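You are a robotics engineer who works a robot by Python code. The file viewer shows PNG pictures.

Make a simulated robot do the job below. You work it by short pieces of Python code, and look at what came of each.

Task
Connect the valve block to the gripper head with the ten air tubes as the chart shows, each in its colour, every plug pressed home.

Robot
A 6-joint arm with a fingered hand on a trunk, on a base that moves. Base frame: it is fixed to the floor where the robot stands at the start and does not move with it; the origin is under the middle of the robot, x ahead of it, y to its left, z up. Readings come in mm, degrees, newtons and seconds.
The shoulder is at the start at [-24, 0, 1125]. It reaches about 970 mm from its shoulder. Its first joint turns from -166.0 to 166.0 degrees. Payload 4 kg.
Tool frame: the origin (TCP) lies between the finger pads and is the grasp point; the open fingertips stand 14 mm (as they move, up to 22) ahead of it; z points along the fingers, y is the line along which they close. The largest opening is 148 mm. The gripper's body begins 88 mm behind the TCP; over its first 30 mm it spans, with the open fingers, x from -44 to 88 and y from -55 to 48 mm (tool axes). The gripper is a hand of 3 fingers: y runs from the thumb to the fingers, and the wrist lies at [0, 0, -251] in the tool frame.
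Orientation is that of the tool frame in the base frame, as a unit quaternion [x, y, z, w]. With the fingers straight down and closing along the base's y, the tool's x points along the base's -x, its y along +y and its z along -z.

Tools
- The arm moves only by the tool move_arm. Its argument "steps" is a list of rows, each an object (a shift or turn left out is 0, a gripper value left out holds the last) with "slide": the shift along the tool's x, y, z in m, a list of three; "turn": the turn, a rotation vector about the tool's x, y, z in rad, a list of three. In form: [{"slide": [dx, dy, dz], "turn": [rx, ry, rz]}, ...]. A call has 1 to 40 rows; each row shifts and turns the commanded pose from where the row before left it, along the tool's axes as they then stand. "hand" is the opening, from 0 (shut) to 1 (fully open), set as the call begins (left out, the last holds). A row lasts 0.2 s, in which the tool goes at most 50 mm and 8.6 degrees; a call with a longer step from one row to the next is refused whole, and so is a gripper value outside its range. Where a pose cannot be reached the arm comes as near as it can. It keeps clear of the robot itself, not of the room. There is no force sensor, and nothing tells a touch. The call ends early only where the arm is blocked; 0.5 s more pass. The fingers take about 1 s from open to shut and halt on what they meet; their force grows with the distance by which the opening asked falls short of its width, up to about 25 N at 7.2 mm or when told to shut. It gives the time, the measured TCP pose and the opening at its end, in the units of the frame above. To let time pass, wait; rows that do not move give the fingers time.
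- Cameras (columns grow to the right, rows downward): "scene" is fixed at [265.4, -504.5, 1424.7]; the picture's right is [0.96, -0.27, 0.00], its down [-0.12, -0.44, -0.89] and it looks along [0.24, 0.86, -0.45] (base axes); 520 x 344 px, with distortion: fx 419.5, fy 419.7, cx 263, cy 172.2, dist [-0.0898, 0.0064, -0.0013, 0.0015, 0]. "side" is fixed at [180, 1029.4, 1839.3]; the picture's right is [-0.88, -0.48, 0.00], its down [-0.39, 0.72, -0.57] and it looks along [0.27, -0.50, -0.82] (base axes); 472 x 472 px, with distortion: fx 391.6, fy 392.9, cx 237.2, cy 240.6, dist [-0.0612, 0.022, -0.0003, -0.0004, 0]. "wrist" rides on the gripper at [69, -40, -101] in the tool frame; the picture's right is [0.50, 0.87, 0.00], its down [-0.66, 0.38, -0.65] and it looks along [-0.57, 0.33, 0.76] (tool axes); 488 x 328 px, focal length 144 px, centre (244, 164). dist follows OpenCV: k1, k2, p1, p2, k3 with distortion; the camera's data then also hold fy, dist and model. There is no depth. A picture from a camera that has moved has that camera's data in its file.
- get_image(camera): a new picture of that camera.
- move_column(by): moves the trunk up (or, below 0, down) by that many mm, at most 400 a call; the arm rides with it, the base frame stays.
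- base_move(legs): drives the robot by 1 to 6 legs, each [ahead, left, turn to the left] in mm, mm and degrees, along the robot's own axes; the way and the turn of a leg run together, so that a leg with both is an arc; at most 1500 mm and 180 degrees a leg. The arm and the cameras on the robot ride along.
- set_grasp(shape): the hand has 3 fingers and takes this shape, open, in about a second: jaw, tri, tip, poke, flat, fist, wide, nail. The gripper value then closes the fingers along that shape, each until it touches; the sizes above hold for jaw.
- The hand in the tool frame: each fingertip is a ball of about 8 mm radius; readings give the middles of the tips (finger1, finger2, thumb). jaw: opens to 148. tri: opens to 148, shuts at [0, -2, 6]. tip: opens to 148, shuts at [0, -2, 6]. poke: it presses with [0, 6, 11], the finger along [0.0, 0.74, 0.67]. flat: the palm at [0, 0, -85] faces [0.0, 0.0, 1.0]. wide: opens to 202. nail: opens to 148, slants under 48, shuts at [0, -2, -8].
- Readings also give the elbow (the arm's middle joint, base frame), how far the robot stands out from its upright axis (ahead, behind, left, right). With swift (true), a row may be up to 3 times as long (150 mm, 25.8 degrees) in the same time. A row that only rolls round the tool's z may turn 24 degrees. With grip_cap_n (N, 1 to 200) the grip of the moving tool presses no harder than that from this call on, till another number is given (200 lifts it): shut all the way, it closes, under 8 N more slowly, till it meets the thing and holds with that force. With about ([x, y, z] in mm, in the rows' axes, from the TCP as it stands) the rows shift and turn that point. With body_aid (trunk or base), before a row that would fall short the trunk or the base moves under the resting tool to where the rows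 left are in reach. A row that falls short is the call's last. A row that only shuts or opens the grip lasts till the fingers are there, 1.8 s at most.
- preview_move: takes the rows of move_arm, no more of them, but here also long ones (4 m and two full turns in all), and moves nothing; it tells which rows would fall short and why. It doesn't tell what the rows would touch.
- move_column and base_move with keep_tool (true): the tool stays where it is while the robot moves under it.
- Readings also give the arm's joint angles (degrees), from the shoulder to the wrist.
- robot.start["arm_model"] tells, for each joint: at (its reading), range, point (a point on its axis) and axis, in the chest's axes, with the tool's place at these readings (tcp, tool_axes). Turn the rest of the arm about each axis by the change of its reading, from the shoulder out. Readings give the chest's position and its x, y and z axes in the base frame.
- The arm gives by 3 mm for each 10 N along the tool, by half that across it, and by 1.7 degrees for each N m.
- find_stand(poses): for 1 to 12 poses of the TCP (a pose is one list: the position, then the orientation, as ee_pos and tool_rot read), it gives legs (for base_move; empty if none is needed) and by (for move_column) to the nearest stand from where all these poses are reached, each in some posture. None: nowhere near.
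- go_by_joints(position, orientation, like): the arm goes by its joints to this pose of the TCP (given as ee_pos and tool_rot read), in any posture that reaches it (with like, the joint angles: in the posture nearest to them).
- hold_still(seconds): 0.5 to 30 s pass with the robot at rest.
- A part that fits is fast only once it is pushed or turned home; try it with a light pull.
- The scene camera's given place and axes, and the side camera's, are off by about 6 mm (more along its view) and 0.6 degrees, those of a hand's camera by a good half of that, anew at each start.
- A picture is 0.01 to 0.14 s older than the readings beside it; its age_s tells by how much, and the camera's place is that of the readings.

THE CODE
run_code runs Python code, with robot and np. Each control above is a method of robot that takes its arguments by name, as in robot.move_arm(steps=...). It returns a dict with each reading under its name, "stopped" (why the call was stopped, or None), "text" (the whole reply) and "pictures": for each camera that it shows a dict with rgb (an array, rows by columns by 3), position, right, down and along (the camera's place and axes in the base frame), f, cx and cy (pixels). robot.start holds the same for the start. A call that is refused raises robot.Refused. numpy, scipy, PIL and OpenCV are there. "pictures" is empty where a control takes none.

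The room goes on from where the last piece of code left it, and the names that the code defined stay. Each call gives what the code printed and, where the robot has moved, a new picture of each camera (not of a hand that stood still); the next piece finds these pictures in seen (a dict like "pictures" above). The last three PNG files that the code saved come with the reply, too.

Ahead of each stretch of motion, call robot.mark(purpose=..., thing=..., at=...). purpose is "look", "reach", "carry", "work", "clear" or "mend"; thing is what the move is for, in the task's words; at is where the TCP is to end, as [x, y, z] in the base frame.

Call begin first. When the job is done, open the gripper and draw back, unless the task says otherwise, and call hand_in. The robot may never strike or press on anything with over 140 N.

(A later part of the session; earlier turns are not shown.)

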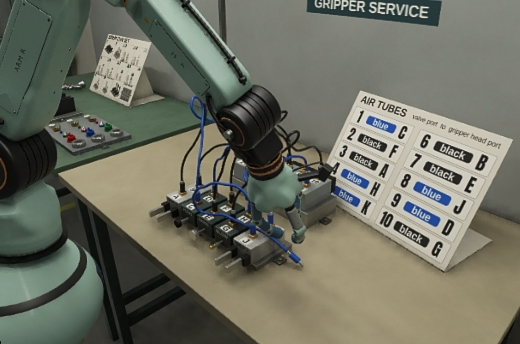

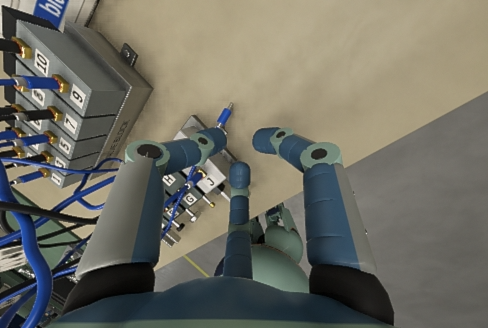

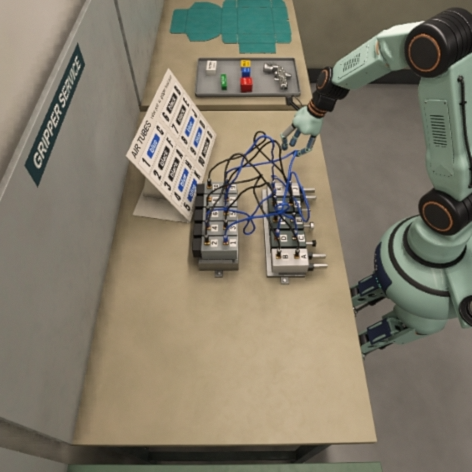

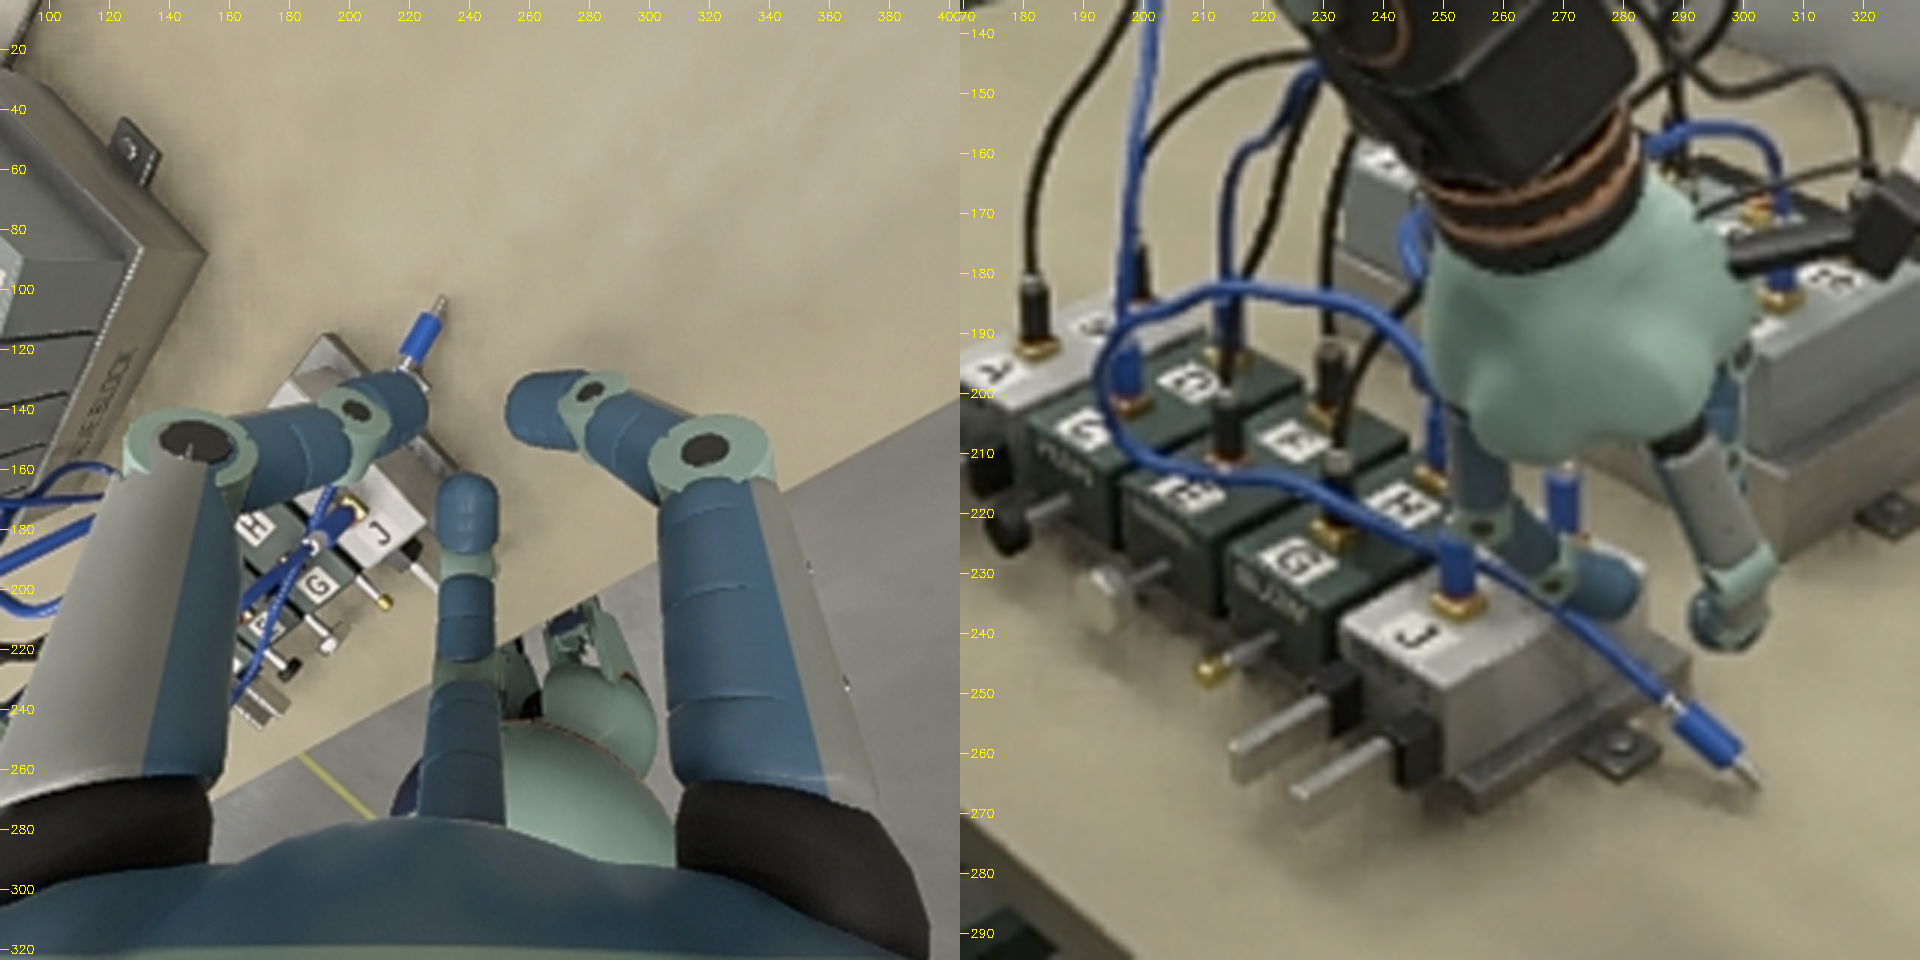

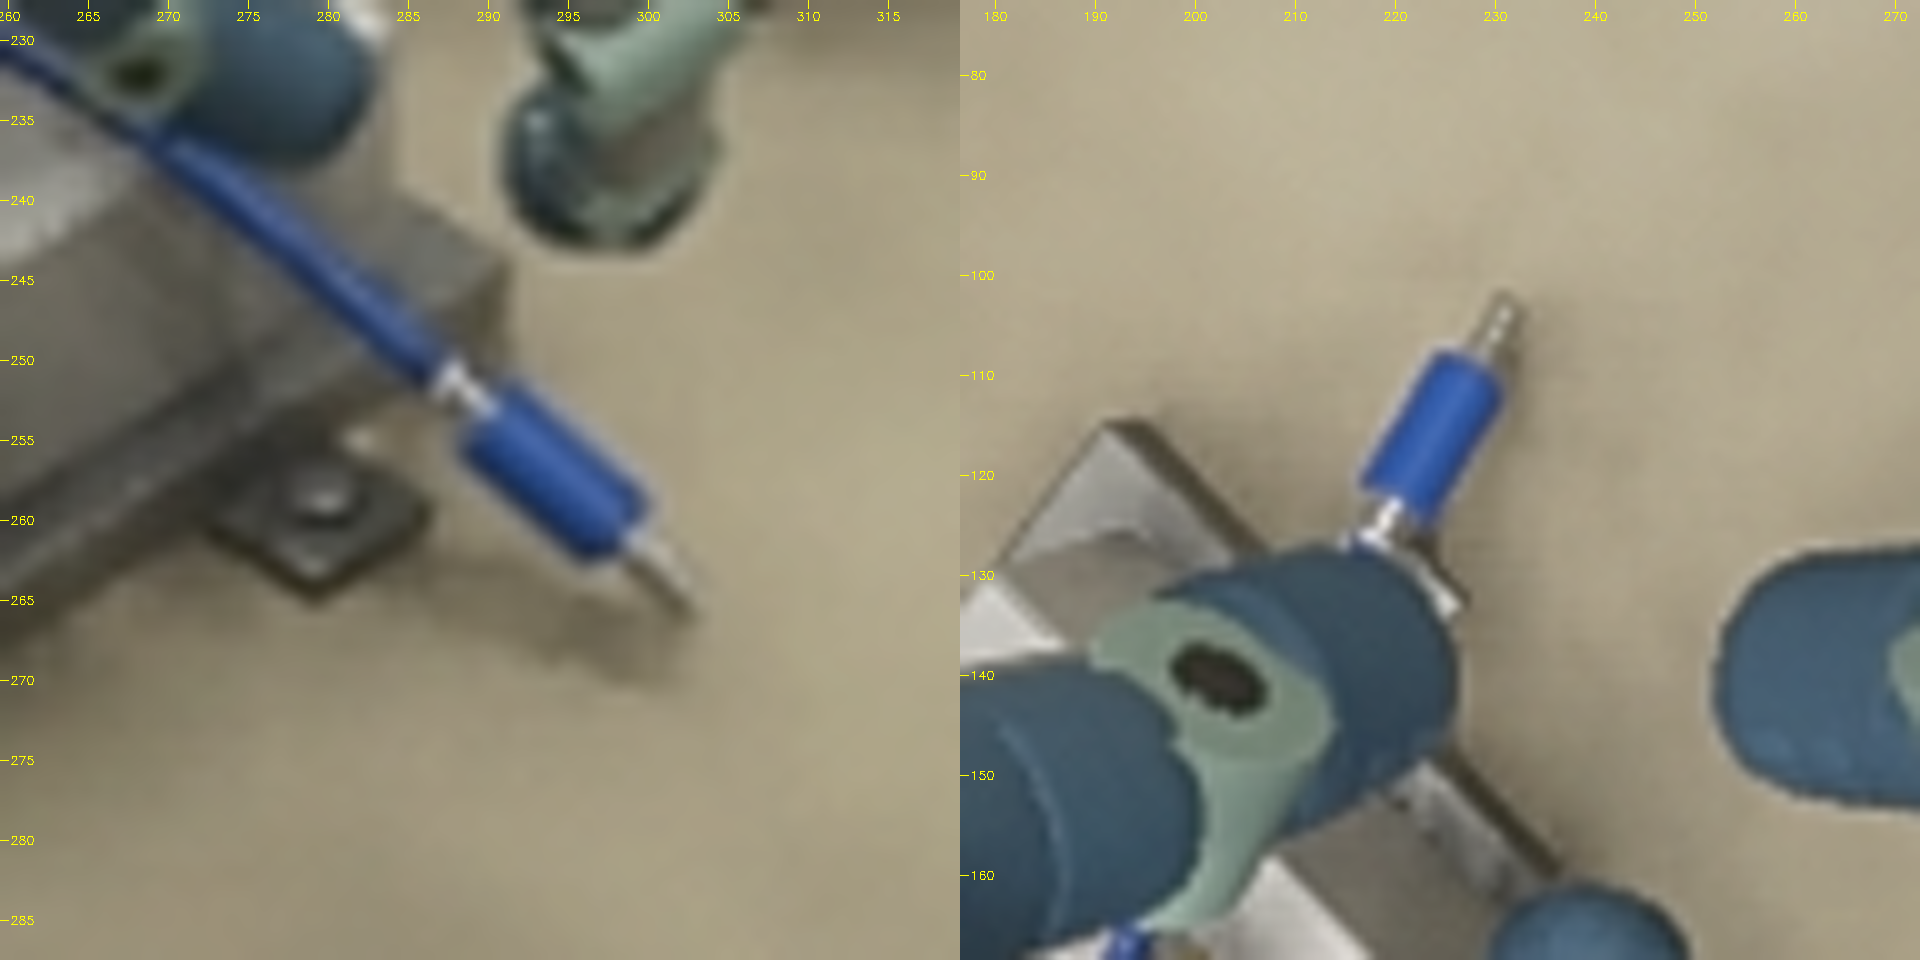

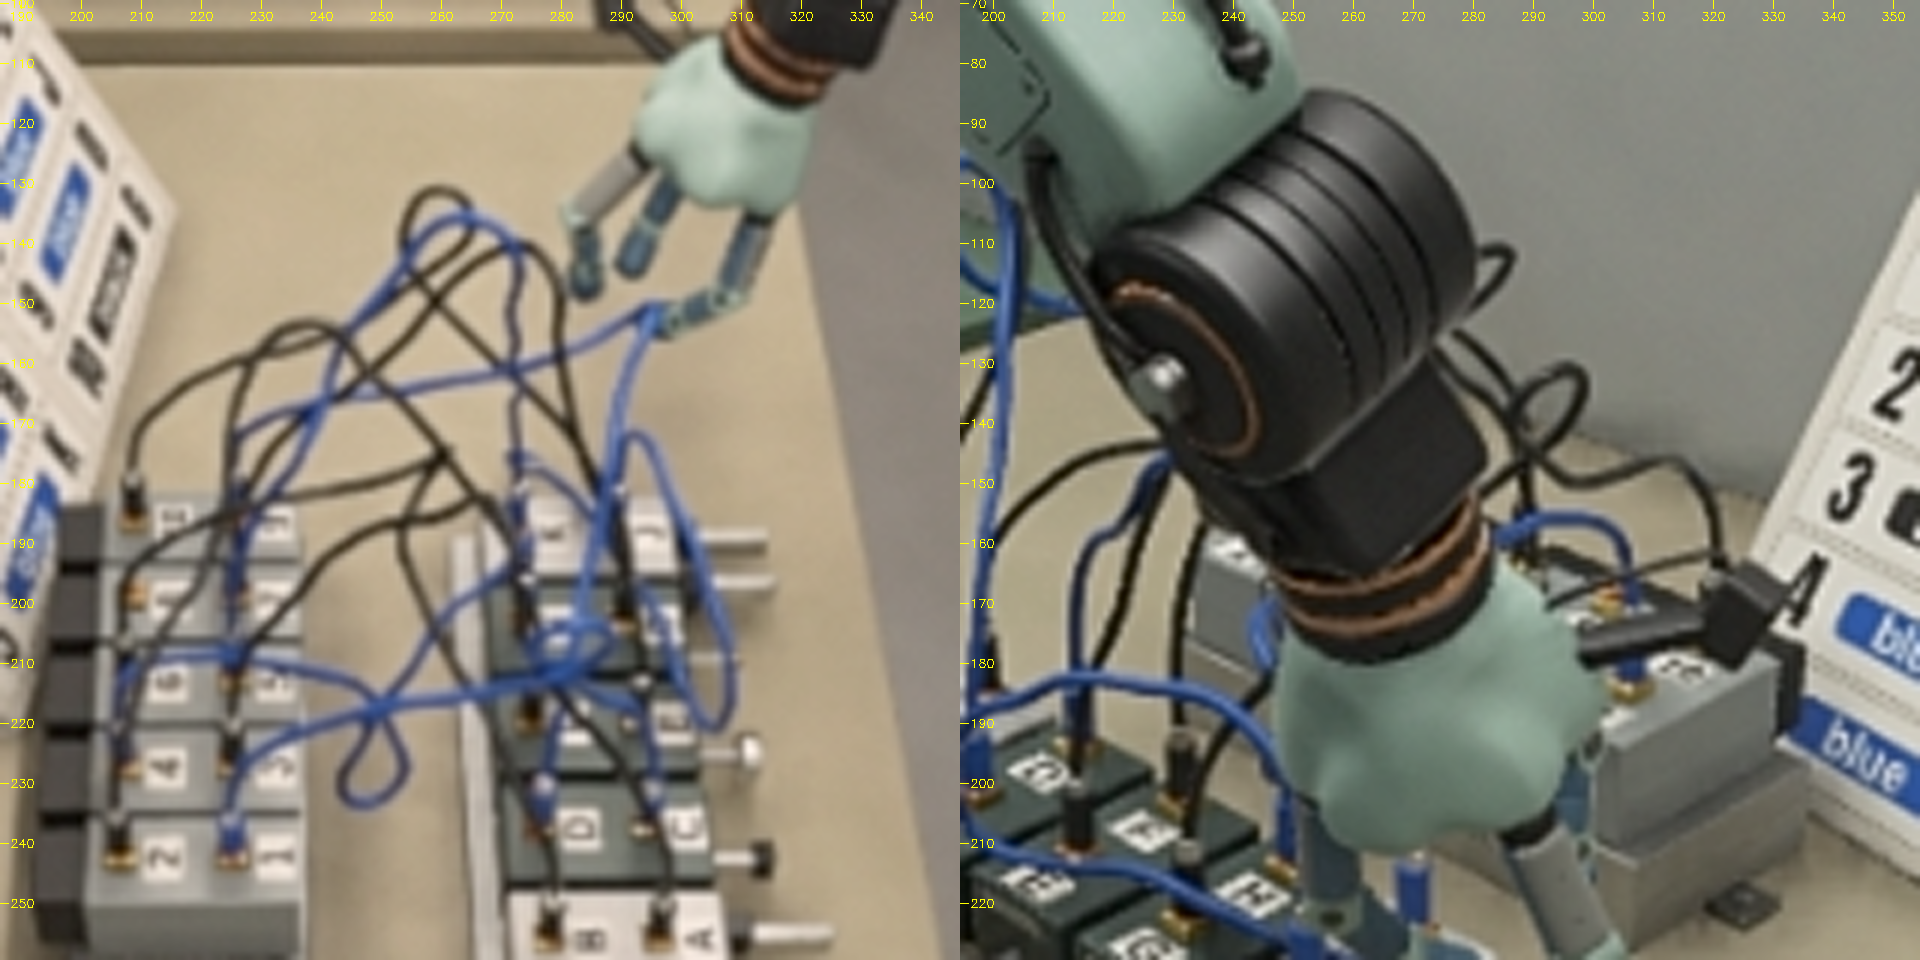

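View /workdir/runs/start0/pullJ.png

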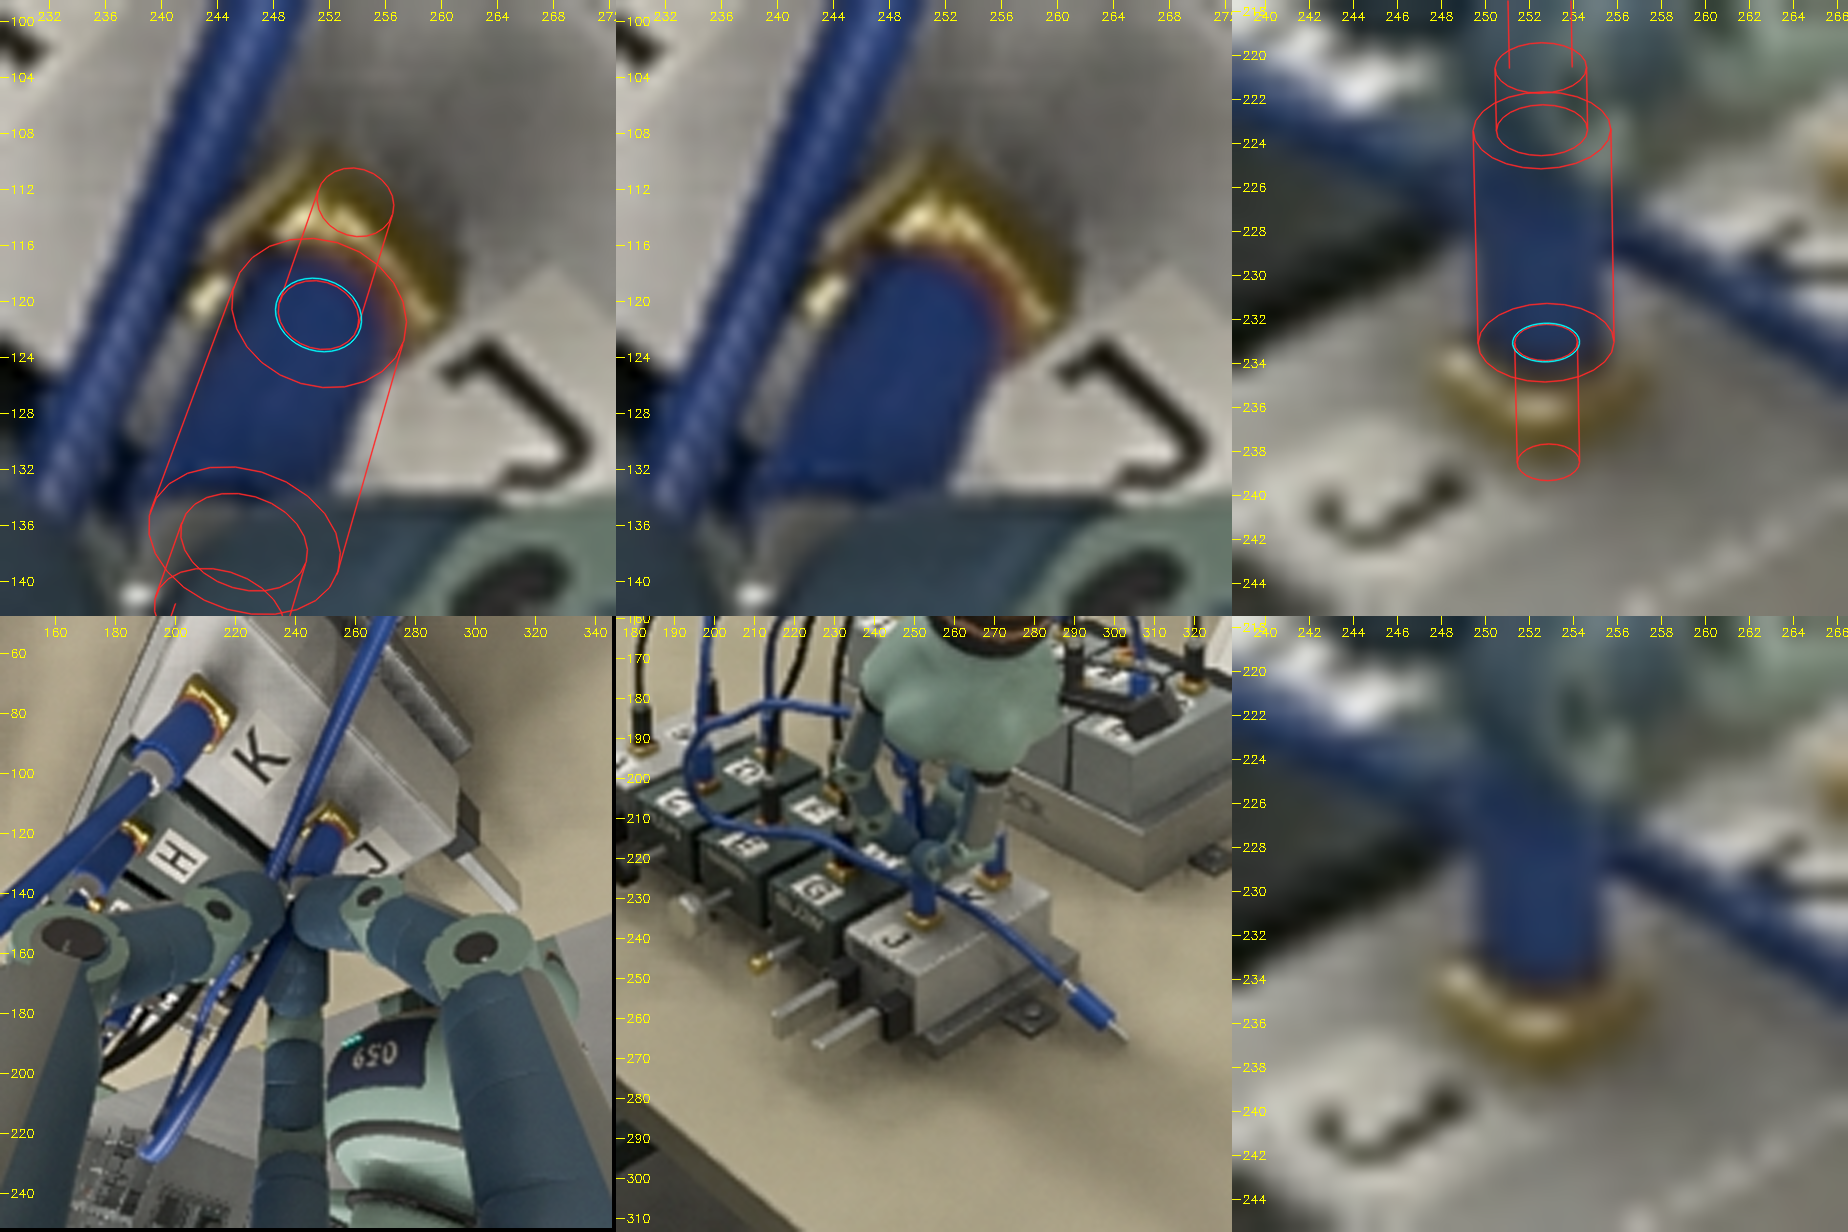

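View /workdir/runs/start0/ov1.png

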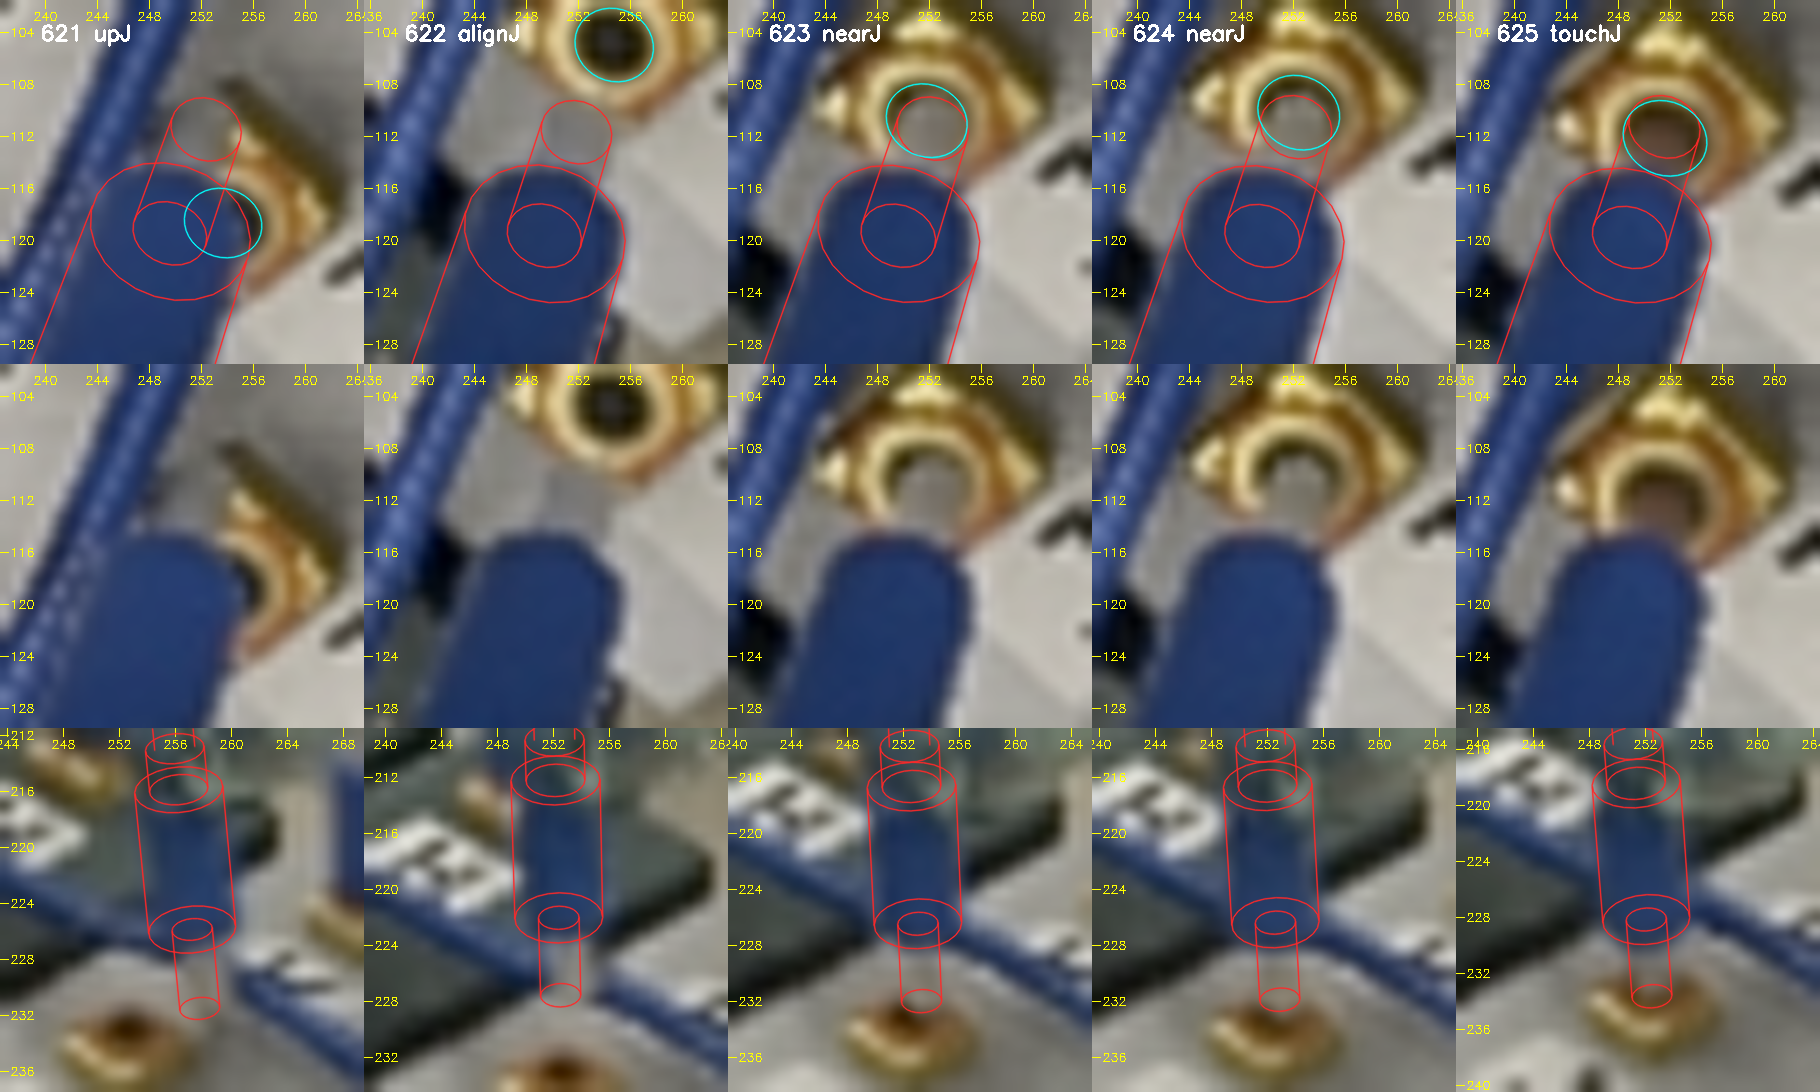

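View /workdir/runs/start0/S580.png

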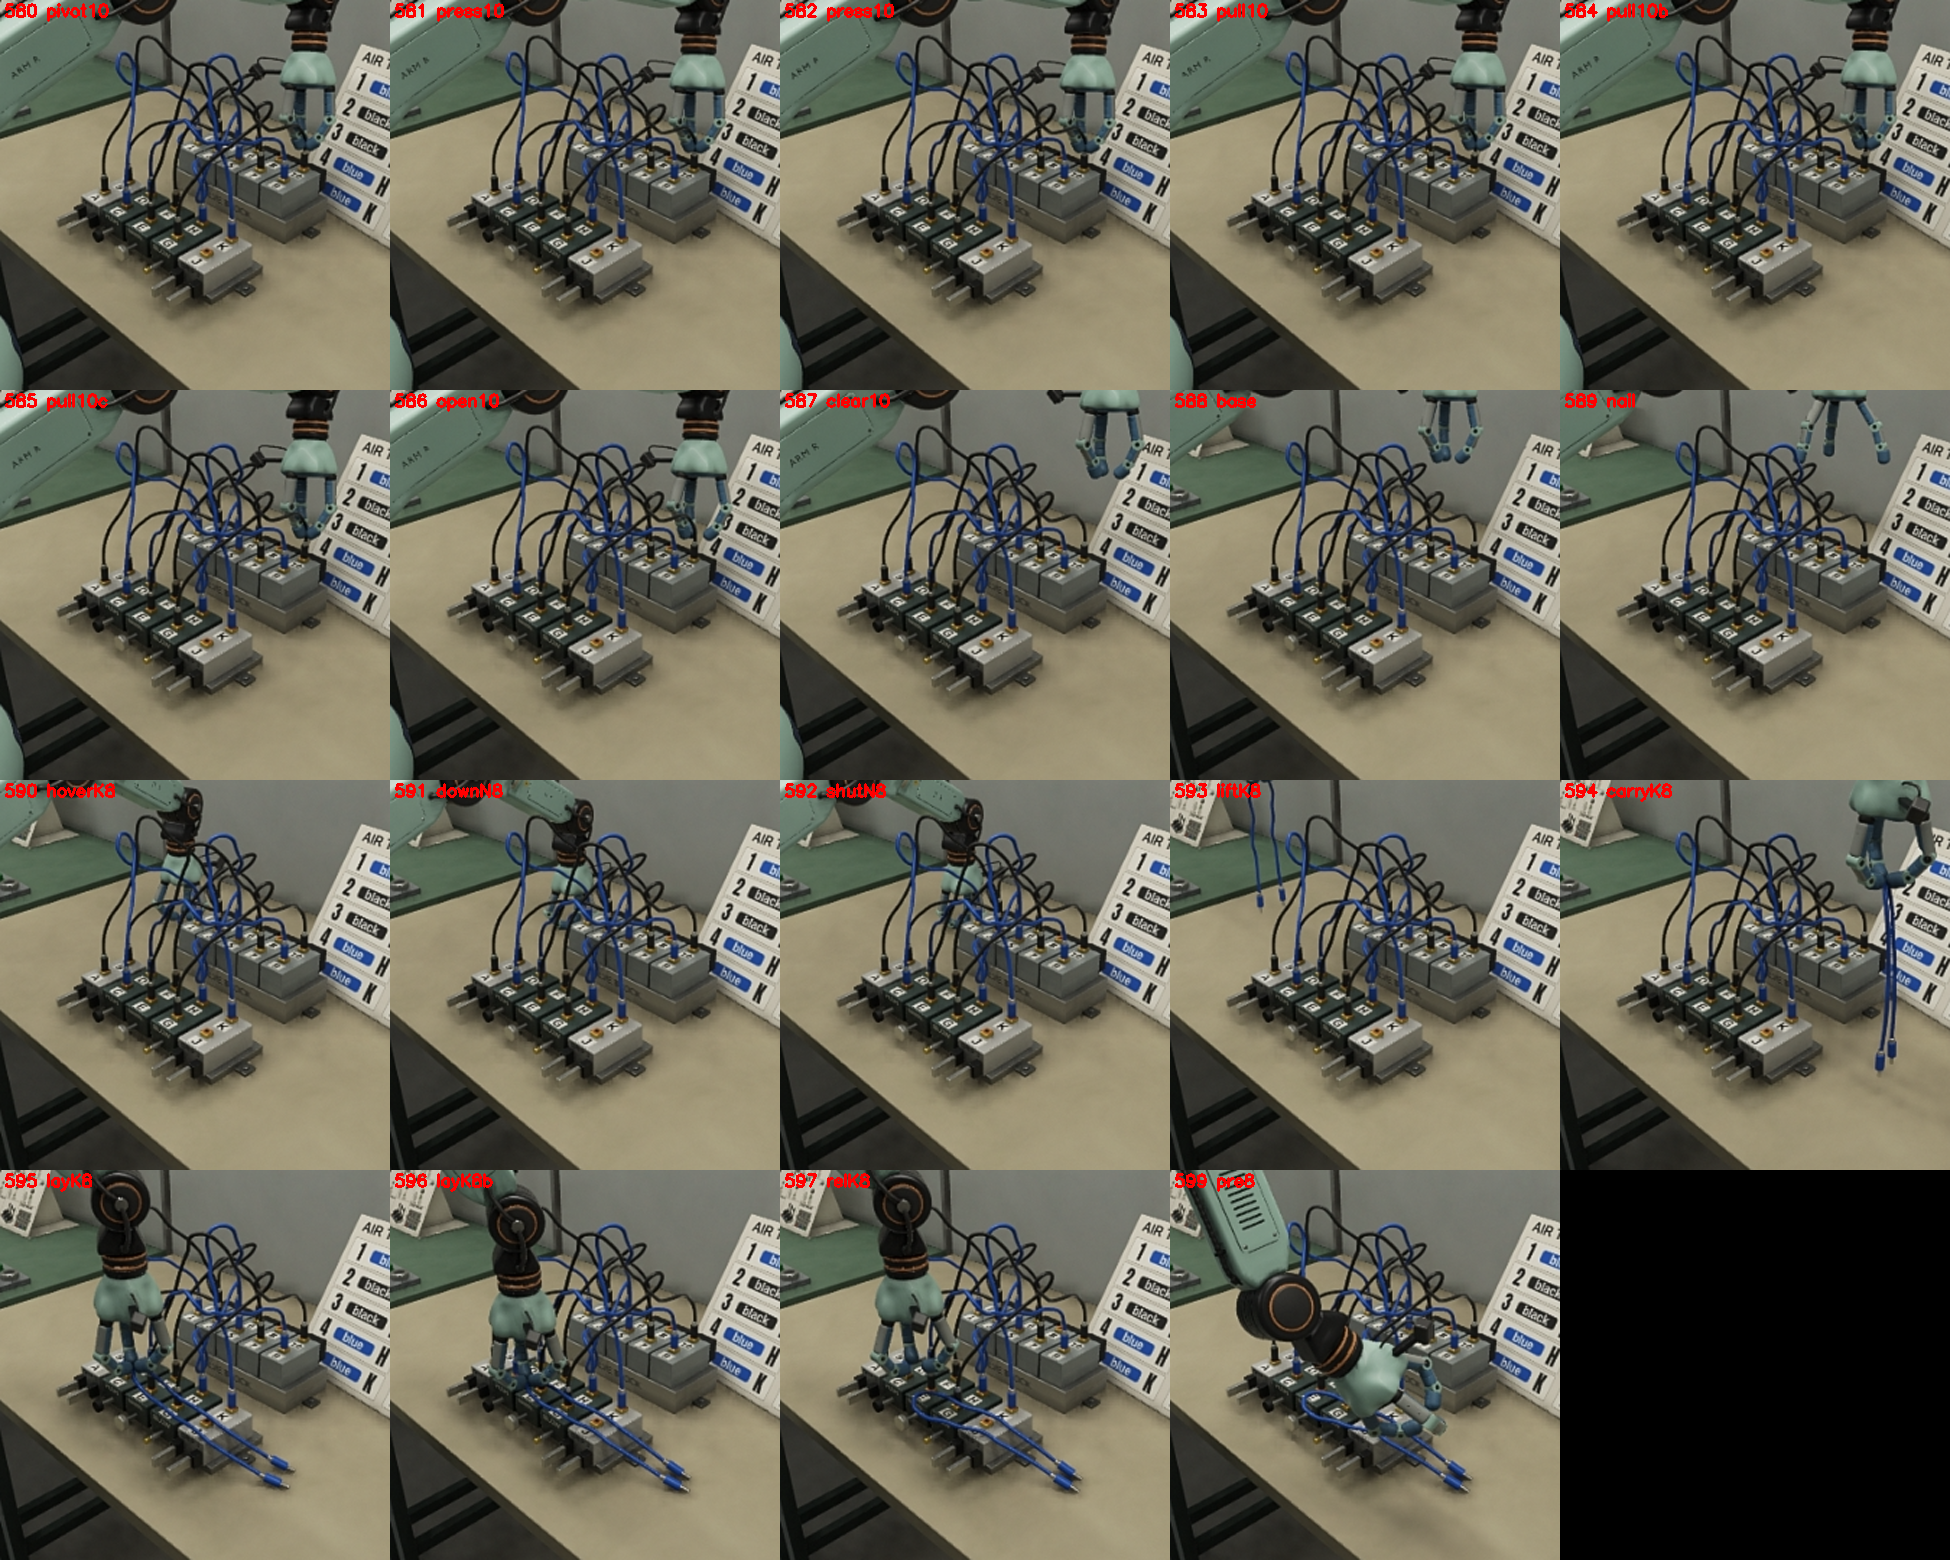

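View /workdir/runs/start0/src2.txt

```text
     1	def check(ps,q=None,ch=None,verbose=True):
     2	    q=qj(last) if q is None else q; ch=ch or CH; mm=1e9; md=0; cl=(1e9,''); okk=True; j5=1e9
     3	    for p,R in ps:
     4	        q2,ok=ik(p,R,q,ch)
     5	        if abs(q2[4])<3: q2=q2+np.array([0,0,0,1,0,-1])*(q[3]-q2[3]); ok=True
     6	        okk&=ok; md=max(md,np.abs(q2-q).max()); q=q2; mm=min(mm,marg(q).min()); cl=min(cl,clear(p,R,q,ch)); j5=min(j5,abs(q[4]))
     7	    if verbose: print('rows',len(ps),'ik',okk,'margin %.0f maxdq %.0f min|j5| %.0f'%(mm,md,j5),'clear %.0f %s'%cl,'q',q.round())
     8	    return okk and mm>0.5,md,cl,q
     9	
    10	def mk10b(nh,GJ,EI,mu=.35,turn=180.):
    11	    r=Rod(EI=EI,mp=.068,w=2.3e-4,GJ=GJ,mu=mu,turn=turn); r.L=r.L.copy(); r.L[1:-1]*=.97; r.setcurve(curL,T(hd(100))); r.obs=allobs(); r.hand=hardset(); X0=r.X()
    12	    def pinf(X,G_,K): G_[-2]+=.05*(X[-2]-[517,-11,911]); K[-2]+=.05*np.eye(3)
    13	    for t in np.linspace(0,1,6)[1:]:
    14	        a=100+(nh-100)*t; n_=T(hd(a)); r.ends[0]=(T(PP['G'])+[0,0,14],np.stack([n_,np.cross(Z,n_),Z],1),5000.); r.relax(6,extra=pinf)
    15	    for _ in range(8): r.relax(8,extra=pinf)
    16	    X=r.X(); e=np.linalg.norm(X[2:-2,None]-T(LoopG)[None],axis=2).min(1); return r,np.sqrt((e**2).mean()),.05*(X[-2]-[517,-11,911])
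    17	
    18	def simway(r,i,way,step=10,free=False,kp=.5,ko=.15,show=True,keep=None):
    19	    r=r.copy(); X=r.X(); c0=(X[i]+X[i+1])/2; e=X[i+1]-X[i]; L=np.linalg.norm(e)
    20	    P=np.array([list(c0)+list(e/L*40)]+[list(w[:3])+list(T(dirv(w[3],w[4]))*40) for w in way],float); t=np.r_[0,np.cumsum(np.linalg.norm(np.diff(P,axis=0),axis=1))]
    21	    Q=PchipInterpolator(t,P)(np.linspace(0,t[-1],int(t[-1]/step)+2)); tr=[]
    22	    for q in list(Q)+[Q[-1]]*3:
    23	        e=q[3:]/np.linalg.norm(q[3:])*L
    24	        def pinf(X,G_,K):
    25	            m=(X[i]+X[i+1])/2-q[:3]; dd=X[i+1]-X[i]-e
    26	            G_[i]+=kp*m/2-ko*dd; G_[i+1]+=kp*m/2+ko*dd; K[i]+=(kp/2+ko)*np.eye(3); K[i+1]+=(kp/2+ko)*np.eye(3)
    27	        r.relax(10,extra=pinf); X=r.X(); tr.append((q[:3].round().astype(int).tolist(),X[-1].round().astype(int).tolist(),round(float(np.linalg.norm(kp*((X[i]+X[i+1])/2-q[:3]))),2)))
    28	        if keep is not None: keep.append(TW(X))
    29	    if show:
    30	        for x in tr[::3]: print('   ',x)
    31	    F_,d_=plugof(r,1); print(way[-1],'held',T(F_).round(),hp(d_),'tan',hp(TW(X[i+1]-X[i])/L),'F',tr[-1][2])
    32	    if free:
    33	        for _ in range(30): r.relax(8)
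    34	        F_,d_=plugof(r,1); X=r.X(); print('      ->',T(F_).round(),hp(d_),'kink',X[14].round(),'step %.2f'%r.step)
    35	    return r
    36	
    37	def pin1(r,way,step=12,kp=.3,free=True,show=True):
    38	    r=r.copy(); X=r.X(); c0=X[-1]-(X[-1]-X[-2])*20/45.3; e=(X[-1]-X[-2])/45.3; h0,p0=hp(TW(e))
    39	    P=np.array([list(c0)+[h0,p0]]+[list(w) for w in way],float); t=np.r_[0,np.cumsum(np.linalg.norm(np.diff(P,axis=0),axis=1))]; Q=PchipInterpolator(t,P)(np.linspace(0,t[-1],int(t[-1]/step)+2))
    40	    r.grip(1,1500.); C,Re,_=r.ends[1]; R0=np.stack([e,T(hd(h0+90)),np.cross(e,T(hd(h0+90)))],1); tr=[]
    41	    for q in list(Q)+[Q[-1]]*2:
    42	        e=T(dirv(q[3],q[4])); R1=np.stack([e,T(hd(q[3]+90)),np.cross(e,T(hd(q[3]+90)))],1); r.ends[1]=(q[:3]-8*e,R1@R0.T@Re,1500.); r.relax(12); tr.append(np.linalg.norm(r.M[1][1]))
    43	    X=r.X(); print(way[-1],'held: F %.2f'%tr[-1],'kink',X[14].round(),X[4:26:4].round().astype(int).tolist())
    44	    if free:
    45	        del r.ends[1]
    46	        for _ in range(30): r.relax(8)
    47	        F_,d_=plugof(r,1); X=r.X(); print('      ->',T(F_).round(),hp(d_),'kink',X[14].round(),X[4:26:4].round().astype(int).tolist(),'step %.2f'%r.step)
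    48	    return r
    49	
    50	def allik(p,R,ch):
    51	    out=[]
    52	    w=ch[1].T@(p-251*R[:,2]-ch[0]); az=-np.degrees(np.arctan2(w[1],w[0]-30))
    53	    for s in ([az,30,80,0,60,0],[az,30,80,90,60,0],[az,30,80,-90,60,0],[az,30,80,0,60,170]):
    54	        q,ok=ik(p,R,s,ch,60)
    55	        if ok:
    56	            q=wrap(q)
    57	            for qq in (q,wrap(q*[1,1,1,1,-1,1]+[0,0,0,180,0,180])):
    58	                qq,ok=ik(p,R,qq,ch)
    59	                if ok: out.append(wrap(qq))
    60	            break
    61	    return out
    62	
    63	def ik(p,R,q,ch,it=40):
    64	    q=np.array(q,float)
    65	    for k in range(it):
    66	        pp,RR,pts,axs=fk(q,ch); e=np.r_[p-pp,200*lg(R@RR.T)]
    67	        if np.linalg.norm(e)<0.05: return q,True
    68	        J=np.vstack([np.cross(axs,pp-pts).T,200*axs.T])
    69	        dq=np.linalg.solve(J.T@J+25*np.eye(6),J.T@e); m=np.abs(dq).max()
    70	        if m>0.4: dq*=0.4/m
    71	        q+=np.degrees(dq)
    72	    return q,False
    73	
    74	def marg(q): return np.minimum(q-RG[:,0],RG[:,1]-q)
    75	
    76	def chshift(du,dv=0):
    77	    c=copy.deepcopy(CH); 
    78	    return (c[0]+U*du+V*dv,)+tuple(c[1:])
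    79	
    80	def basego(u,v):
    81	    global cmd
    82	    b=curbias(len(LOG)-1); k=basemove(u,v,29.2,False); shot(k); p,R=avgpose(k); cmd=(p-b,R); LOG[k]['cmd']=(cmd[0].copy(),cmd[1].copy()); return k
    83	
    84	def tri2(obs):
    85	    A=np.zeros((3,3)); b=np.zeros(3)
    86	    for c_,px in obs: r=c_.ray(np.array(px,float)); r=r/np.linalg.norm(r); M=np.eye(3)-np.outer(r,r); A+=M; b+=M@c_.p
    87	    X=np.linalg.solve(A,b); print(T(X).round(1),[np.round(c_.proj(X)-px,1).tolist() for c_,px in obs]); return X
    88	
    89	def dirv(hdg,pitch): return hd(hdg)*np.cos(np.radians(pitch))+Z*np.sin(np.radians(pitch))
    90	
    91	def hd(deg): return U*np.cos(np.radians(deg))+V*np.sin(np.radians(deg))
    92	
    93	save Rot least_squares grid Cam tri un fitgrid W T top ortho rv lg fk ik chest qj pose wrap marg allik hd t2 CubicSpline PchipInterpolator RotationSpline Slerp rec dense resample torows handsph clear check report run plan shot at wcam_tool blob pic f avgpose mkw gridpts unpack setcal cam perp plugsegs pluglines circ view sheet bias gview Rins lean mid patch patches findport addports bundle grasppose chat basemove fingercaps occl silpts profile gimg edgescore minimize mkviews fittable toolaxes pick2 fit3d presspose rel fingerprior infit nailpose fitmulti dirv chuckpose tipsW chuckprior from2px intool yawpath arc tri2 Rn poses disc fingerpts Rz_ tabclear tubepts tubeclear bestchuck plugpts pathclear bestapp show centred tipsrel Rport overp inhand solvep vsport align show2 homeview tubetri crosspose hdg_ curbias Rt hxof densify posik jpath presshome pulltest archfit armpts archclear flat2 pickx yawed dropedge searchchuck chuckat chuckclose archmodel pens cost bestrest seq toedge reachable startin hardclear showflat flatc hp setshape pickn bent rollrows showp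 upright letgo skew Rod TW portR fitH KR plot3 pushsim KRm setgrip gripframe handobs carrysim gripat wposes hw tipsim dens bodyclear chucks rodplug freesim tubecarry hc appdir hcb basego tg pin qseq smoothq pr show3 start2 inport addarch qpose flatrod allobs crosssim plotL release portpose seat kinktrack Rhp crosssim2 rect crossposes look look2 laysim mkrod quiet laytry sc_f tri3 carrytest carry2 clr chuck midsim neckpose solven neckport fitanch Rwin necksim portN plugpose apdir neckgrip gz hv bestviews staged plugof simfirst simway onray hoverneck carryps simps doalign mouth enter rimfix push pullrelax Rneck necksearch fit2 dragtip cage fdt portopts sweepps gsearch standpose tview tiprad cmp2 qopts liftoff kview prev v3 gs bestoff reg rview fit3 fit4 fn relay bodypose fit5 drag holdpose gs2 curwin popts staged2 bestgrip simq hardobs stagedH simwayH gq hoverpath gojoints gs3 pathinfo singq fixq qof seatview popts2 blend press2 enterlos archlines bestgripA raised rate pivot pinmove gripsearch laid tipto pinclear ringsearch chshift gm ringpose cl lginfo ftdt qs_of hang plug_scene jrows solvet ringarc trial qsol plugtrack bsearch mk10 pin1 pinchpose lview hardset mk10b atS ringcands slidepath armcl rp jawclear legat ar rate2 qq bestneck fl q_for erf minclear hullsd cylpts handmask blu coarse bluefit fitheld fitlying tagof saferows go
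```

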